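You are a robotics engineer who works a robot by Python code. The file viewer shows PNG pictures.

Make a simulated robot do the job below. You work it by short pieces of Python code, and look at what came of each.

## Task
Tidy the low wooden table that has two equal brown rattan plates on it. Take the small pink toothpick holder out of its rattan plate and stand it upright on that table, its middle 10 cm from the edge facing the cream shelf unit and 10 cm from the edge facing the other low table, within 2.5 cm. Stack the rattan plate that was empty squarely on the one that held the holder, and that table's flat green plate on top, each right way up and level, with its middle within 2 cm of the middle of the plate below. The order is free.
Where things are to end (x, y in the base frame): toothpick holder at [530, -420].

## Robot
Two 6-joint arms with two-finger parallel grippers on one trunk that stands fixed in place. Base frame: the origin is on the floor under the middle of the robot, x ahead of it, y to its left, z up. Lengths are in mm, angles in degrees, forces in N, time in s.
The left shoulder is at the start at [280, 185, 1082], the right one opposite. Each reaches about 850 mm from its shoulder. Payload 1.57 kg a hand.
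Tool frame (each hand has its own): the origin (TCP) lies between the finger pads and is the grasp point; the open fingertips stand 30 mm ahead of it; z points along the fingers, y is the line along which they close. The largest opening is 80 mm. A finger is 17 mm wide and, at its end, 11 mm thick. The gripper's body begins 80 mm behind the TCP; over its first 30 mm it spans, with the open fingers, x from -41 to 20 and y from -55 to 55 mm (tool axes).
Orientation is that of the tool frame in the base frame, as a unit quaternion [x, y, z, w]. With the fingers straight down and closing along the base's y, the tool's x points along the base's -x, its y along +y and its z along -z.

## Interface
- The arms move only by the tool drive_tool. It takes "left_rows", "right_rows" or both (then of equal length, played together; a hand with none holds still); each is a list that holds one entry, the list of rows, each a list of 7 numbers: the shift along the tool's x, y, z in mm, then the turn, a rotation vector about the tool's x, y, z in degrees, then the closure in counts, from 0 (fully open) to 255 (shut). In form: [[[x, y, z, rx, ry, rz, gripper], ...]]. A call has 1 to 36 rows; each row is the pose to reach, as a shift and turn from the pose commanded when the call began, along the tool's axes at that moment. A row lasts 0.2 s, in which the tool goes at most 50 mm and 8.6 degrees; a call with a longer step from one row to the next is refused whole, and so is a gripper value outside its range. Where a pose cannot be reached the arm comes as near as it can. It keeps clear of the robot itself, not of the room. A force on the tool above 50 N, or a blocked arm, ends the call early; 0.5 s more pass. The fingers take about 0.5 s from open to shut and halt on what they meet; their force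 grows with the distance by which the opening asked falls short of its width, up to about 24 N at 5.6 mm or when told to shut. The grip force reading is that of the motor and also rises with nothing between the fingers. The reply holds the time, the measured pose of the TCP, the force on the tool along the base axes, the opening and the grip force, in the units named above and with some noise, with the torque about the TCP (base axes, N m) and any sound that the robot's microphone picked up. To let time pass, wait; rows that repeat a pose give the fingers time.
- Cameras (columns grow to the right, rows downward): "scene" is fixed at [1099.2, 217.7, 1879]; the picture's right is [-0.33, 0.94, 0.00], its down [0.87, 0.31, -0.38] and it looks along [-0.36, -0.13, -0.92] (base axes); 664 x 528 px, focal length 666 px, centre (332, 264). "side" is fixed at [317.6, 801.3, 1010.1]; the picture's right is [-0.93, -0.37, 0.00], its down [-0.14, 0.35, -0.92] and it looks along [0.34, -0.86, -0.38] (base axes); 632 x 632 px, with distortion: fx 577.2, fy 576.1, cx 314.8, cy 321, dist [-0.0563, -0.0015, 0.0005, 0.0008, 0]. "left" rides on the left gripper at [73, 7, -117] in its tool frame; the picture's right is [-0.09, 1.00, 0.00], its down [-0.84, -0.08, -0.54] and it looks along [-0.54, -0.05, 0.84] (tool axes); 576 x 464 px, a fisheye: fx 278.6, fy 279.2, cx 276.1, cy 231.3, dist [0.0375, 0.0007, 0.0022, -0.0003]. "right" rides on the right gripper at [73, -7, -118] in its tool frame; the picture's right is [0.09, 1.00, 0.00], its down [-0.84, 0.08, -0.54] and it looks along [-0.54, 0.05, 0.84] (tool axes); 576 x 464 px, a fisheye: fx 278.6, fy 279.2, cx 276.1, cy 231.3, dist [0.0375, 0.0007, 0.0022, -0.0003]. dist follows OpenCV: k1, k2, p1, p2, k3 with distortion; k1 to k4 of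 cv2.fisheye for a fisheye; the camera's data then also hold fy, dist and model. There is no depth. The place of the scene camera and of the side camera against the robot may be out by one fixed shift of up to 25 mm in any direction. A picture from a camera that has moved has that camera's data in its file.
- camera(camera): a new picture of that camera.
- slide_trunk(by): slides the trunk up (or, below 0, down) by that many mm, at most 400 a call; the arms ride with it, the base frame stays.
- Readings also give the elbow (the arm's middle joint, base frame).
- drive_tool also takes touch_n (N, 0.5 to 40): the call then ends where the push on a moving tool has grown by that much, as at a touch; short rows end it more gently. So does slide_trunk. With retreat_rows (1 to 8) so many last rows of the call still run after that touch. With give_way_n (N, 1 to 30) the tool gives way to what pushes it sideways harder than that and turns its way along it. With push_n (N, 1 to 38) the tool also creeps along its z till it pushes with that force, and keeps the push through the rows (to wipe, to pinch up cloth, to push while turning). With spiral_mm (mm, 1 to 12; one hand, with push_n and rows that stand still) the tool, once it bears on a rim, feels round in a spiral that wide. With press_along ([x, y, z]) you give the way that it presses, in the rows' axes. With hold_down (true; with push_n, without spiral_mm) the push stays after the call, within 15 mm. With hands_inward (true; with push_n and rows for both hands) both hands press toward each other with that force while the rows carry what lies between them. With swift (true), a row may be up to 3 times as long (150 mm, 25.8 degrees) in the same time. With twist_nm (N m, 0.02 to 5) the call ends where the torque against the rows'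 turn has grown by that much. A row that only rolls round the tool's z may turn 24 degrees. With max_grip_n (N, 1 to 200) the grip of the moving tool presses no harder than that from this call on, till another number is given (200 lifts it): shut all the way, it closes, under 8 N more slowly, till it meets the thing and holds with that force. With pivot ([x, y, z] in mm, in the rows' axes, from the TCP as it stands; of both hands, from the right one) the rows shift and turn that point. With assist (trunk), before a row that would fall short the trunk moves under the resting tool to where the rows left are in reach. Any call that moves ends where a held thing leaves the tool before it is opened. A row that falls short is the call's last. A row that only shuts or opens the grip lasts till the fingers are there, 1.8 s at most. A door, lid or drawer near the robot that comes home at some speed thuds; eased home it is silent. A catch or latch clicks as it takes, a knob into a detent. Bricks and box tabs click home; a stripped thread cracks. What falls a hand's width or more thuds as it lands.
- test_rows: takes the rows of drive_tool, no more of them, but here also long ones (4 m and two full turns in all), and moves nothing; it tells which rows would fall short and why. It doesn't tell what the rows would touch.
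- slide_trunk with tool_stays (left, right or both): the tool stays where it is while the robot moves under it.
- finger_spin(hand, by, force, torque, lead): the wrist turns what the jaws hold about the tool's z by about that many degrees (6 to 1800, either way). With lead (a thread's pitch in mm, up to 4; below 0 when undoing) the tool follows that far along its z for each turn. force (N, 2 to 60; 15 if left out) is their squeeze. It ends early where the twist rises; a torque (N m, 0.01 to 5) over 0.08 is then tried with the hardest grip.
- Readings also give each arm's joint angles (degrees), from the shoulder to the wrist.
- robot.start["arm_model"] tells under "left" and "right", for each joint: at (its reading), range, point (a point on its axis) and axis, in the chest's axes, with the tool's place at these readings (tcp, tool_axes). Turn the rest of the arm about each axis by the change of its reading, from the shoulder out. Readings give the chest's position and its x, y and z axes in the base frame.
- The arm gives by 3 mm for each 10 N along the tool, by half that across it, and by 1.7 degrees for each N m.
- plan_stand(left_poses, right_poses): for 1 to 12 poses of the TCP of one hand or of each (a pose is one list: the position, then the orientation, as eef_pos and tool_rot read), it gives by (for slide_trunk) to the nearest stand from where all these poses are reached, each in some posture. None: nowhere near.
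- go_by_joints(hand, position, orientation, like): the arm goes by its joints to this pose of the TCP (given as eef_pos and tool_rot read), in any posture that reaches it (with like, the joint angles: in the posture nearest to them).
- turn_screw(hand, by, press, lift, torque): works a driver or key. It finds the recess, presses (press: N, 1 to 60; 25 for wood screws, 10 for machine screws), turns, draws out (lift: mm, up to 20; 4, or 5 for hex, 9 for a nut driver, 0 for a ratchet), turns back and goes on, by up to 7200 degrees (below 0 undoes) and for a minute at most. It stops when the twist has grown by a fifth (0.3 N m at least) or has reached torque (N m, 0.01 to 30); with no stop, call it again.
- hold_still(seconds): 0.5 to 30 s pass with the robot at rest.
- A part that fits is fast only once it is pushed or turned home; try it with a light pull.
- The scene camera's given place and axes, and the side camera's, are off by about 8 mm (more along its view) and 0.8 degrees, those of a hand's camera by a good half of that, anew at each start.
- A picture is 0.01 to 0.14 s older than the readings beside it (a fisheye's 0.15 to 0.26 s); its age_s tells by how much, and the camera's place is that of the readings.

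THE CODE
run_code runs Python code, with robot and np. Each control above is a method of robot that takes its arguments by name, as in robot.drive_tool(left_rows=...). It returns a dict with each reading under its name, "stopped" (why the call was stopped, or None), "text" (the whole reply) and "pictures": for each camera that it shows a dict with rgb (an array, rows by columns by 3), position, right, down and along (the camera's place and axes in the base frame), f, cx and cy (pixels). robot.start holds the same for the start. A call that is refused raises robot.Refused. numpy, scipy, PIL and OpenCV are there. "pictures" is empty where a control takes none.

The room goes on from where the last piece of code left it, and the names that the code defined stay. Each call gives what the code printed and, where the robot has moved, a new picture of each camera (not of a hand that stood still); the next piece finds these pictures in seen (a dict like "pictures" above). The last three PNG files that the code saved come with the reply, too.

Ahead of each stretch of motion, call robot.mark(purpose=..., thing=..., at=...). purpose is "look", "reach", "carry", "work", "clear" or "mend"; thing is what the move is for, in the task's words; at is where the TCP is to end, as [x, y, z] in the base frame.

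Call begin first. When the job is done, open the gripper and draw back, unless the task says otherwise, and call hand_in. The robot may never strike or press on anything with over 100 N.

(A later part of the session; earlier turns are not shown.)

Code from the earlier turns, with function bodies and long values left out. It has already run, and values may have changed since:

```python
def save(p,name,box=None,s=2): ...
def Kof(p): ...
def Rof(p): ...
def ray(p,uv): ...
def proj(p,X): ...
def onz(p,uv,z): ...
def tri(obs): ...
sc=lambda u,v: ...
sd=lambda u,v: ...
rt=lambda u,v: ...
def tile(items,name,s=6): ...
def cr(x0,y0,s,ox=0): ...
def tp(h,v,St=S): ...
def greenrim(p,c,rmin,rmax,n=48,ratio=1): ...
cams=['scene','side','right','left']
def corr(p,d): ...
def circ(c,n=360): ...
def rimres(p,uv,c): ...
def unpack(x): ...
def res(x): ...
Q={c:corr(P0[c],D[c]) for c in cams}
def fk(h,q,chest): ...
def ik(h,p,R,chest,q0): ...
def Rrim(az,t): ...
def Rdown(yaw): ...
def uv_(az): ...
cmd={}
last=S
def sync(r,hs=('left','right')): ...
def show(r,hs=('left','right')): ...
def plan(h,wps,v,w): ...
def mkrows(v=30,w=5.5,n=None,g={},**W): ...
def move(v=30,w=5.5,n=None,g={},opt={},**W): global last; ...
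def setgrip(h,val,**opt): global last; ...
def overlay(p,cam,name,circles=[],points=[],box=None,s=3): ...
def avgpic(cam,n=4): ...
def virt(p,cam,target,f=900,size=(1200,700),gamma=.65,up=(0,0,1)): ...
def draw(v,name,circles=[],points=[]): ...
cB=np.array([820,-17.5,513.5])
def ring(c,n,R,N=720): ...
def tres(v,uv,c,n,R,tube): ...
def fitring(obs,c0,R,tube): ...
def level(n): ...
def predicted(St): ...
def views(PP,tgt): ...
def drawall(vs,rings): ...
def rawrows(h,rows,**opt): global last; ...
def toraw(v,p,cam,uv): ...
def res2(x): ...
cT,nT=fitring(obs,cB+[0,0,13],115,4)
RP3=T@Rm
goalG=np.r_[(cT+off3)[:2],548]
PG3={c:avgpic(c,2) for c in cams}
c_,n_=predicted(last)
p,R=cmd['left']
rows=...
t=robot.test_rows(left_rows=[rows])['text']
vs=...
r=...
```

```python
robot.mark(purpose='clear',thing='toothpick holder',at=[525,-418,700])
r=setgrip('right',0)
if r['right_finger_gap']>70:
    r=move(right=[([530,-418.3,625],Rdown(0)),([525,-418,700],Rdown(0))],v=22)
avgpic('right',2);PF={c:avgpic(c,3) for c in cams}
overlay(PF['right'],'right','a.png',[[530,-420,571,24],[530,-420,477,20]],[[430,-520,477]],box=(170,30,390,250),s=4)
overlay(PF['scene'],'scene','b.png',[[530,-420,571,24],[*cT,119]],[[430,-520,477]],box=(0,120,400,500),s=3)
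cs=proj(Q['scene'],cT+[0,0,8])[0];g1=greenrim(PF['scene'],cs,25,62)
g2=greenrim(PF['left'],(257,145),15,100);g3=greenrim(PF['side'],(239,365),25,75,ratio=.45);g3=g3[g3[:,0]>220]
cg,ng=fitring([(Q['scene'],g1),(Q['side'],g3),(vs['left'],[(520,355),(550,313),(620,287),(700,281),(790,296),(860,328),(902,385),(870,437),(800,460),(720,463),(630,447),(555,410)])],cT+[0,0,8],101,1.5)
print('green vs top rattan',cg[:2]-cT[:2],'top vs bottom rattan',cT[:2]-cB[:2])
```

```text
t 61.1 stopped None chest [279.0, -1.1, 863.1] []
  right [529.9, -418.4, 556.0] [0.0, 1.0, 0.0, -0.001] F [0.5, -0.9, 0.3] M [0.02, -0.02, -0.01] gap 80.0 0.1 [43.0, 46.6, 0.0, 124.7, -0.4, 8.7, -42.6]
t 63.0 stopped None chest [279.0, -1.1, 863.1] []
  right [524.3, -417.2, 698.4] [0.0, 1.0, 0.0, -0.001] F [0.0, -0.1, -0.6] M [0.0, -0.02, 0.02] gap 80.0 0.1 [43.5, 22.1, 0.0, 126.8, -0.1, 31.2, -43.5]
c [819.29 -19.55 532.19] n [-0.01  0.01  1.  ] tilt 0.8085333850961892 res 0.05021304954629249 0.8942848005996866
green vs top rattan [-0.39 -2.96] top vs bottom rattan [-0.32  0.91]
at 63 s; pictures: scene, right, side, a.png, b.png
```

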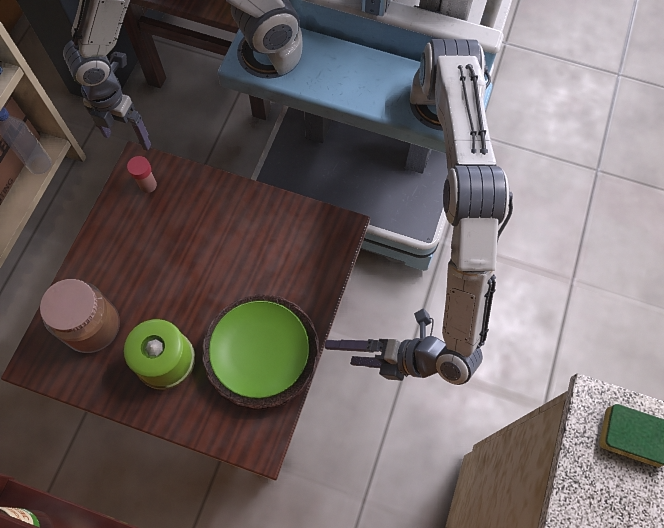

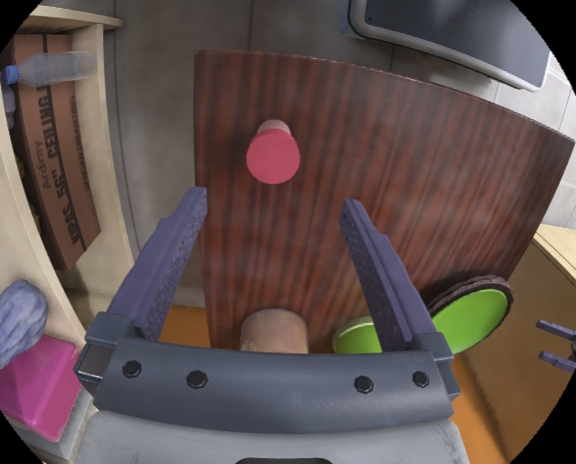

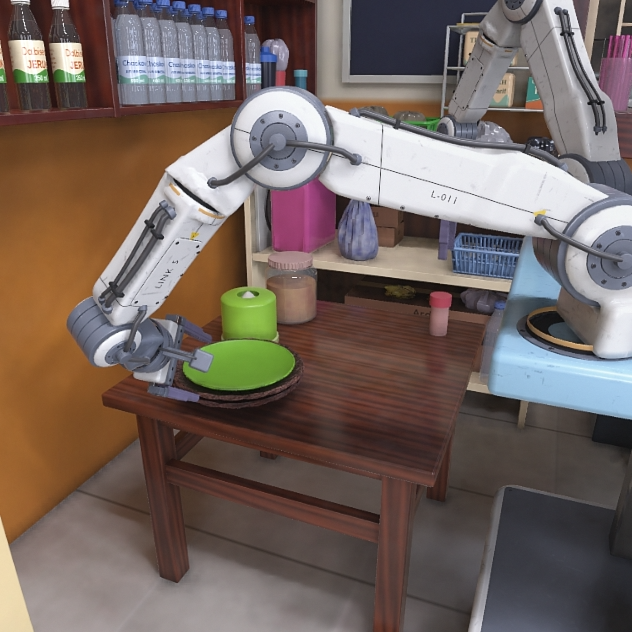

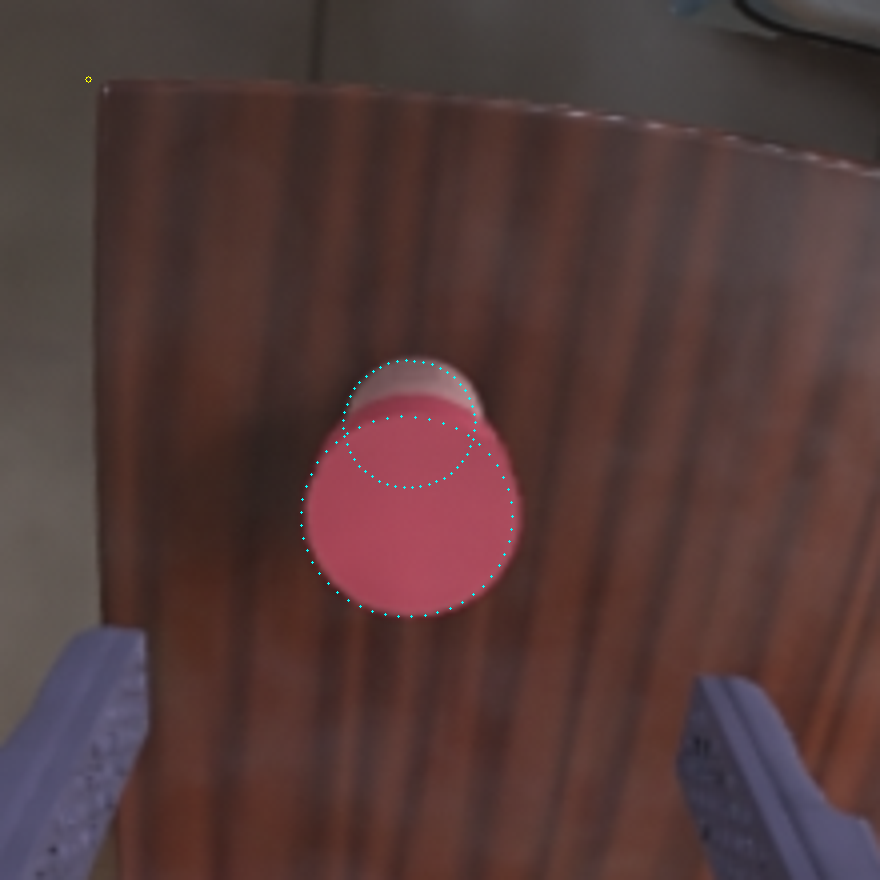

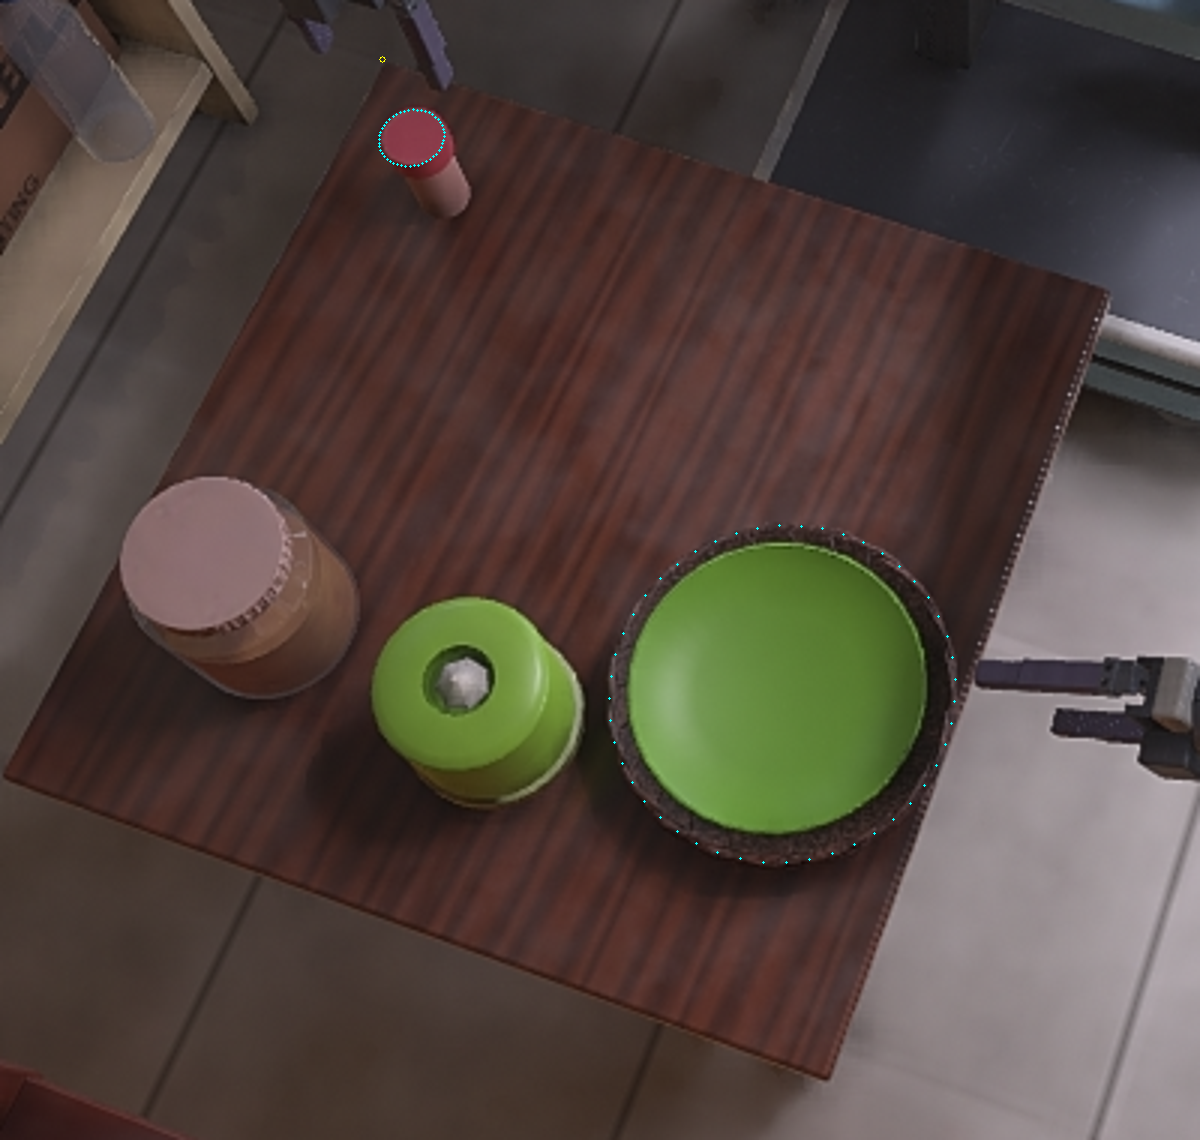

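Request:
hand_in()

```text
Handed in.
```

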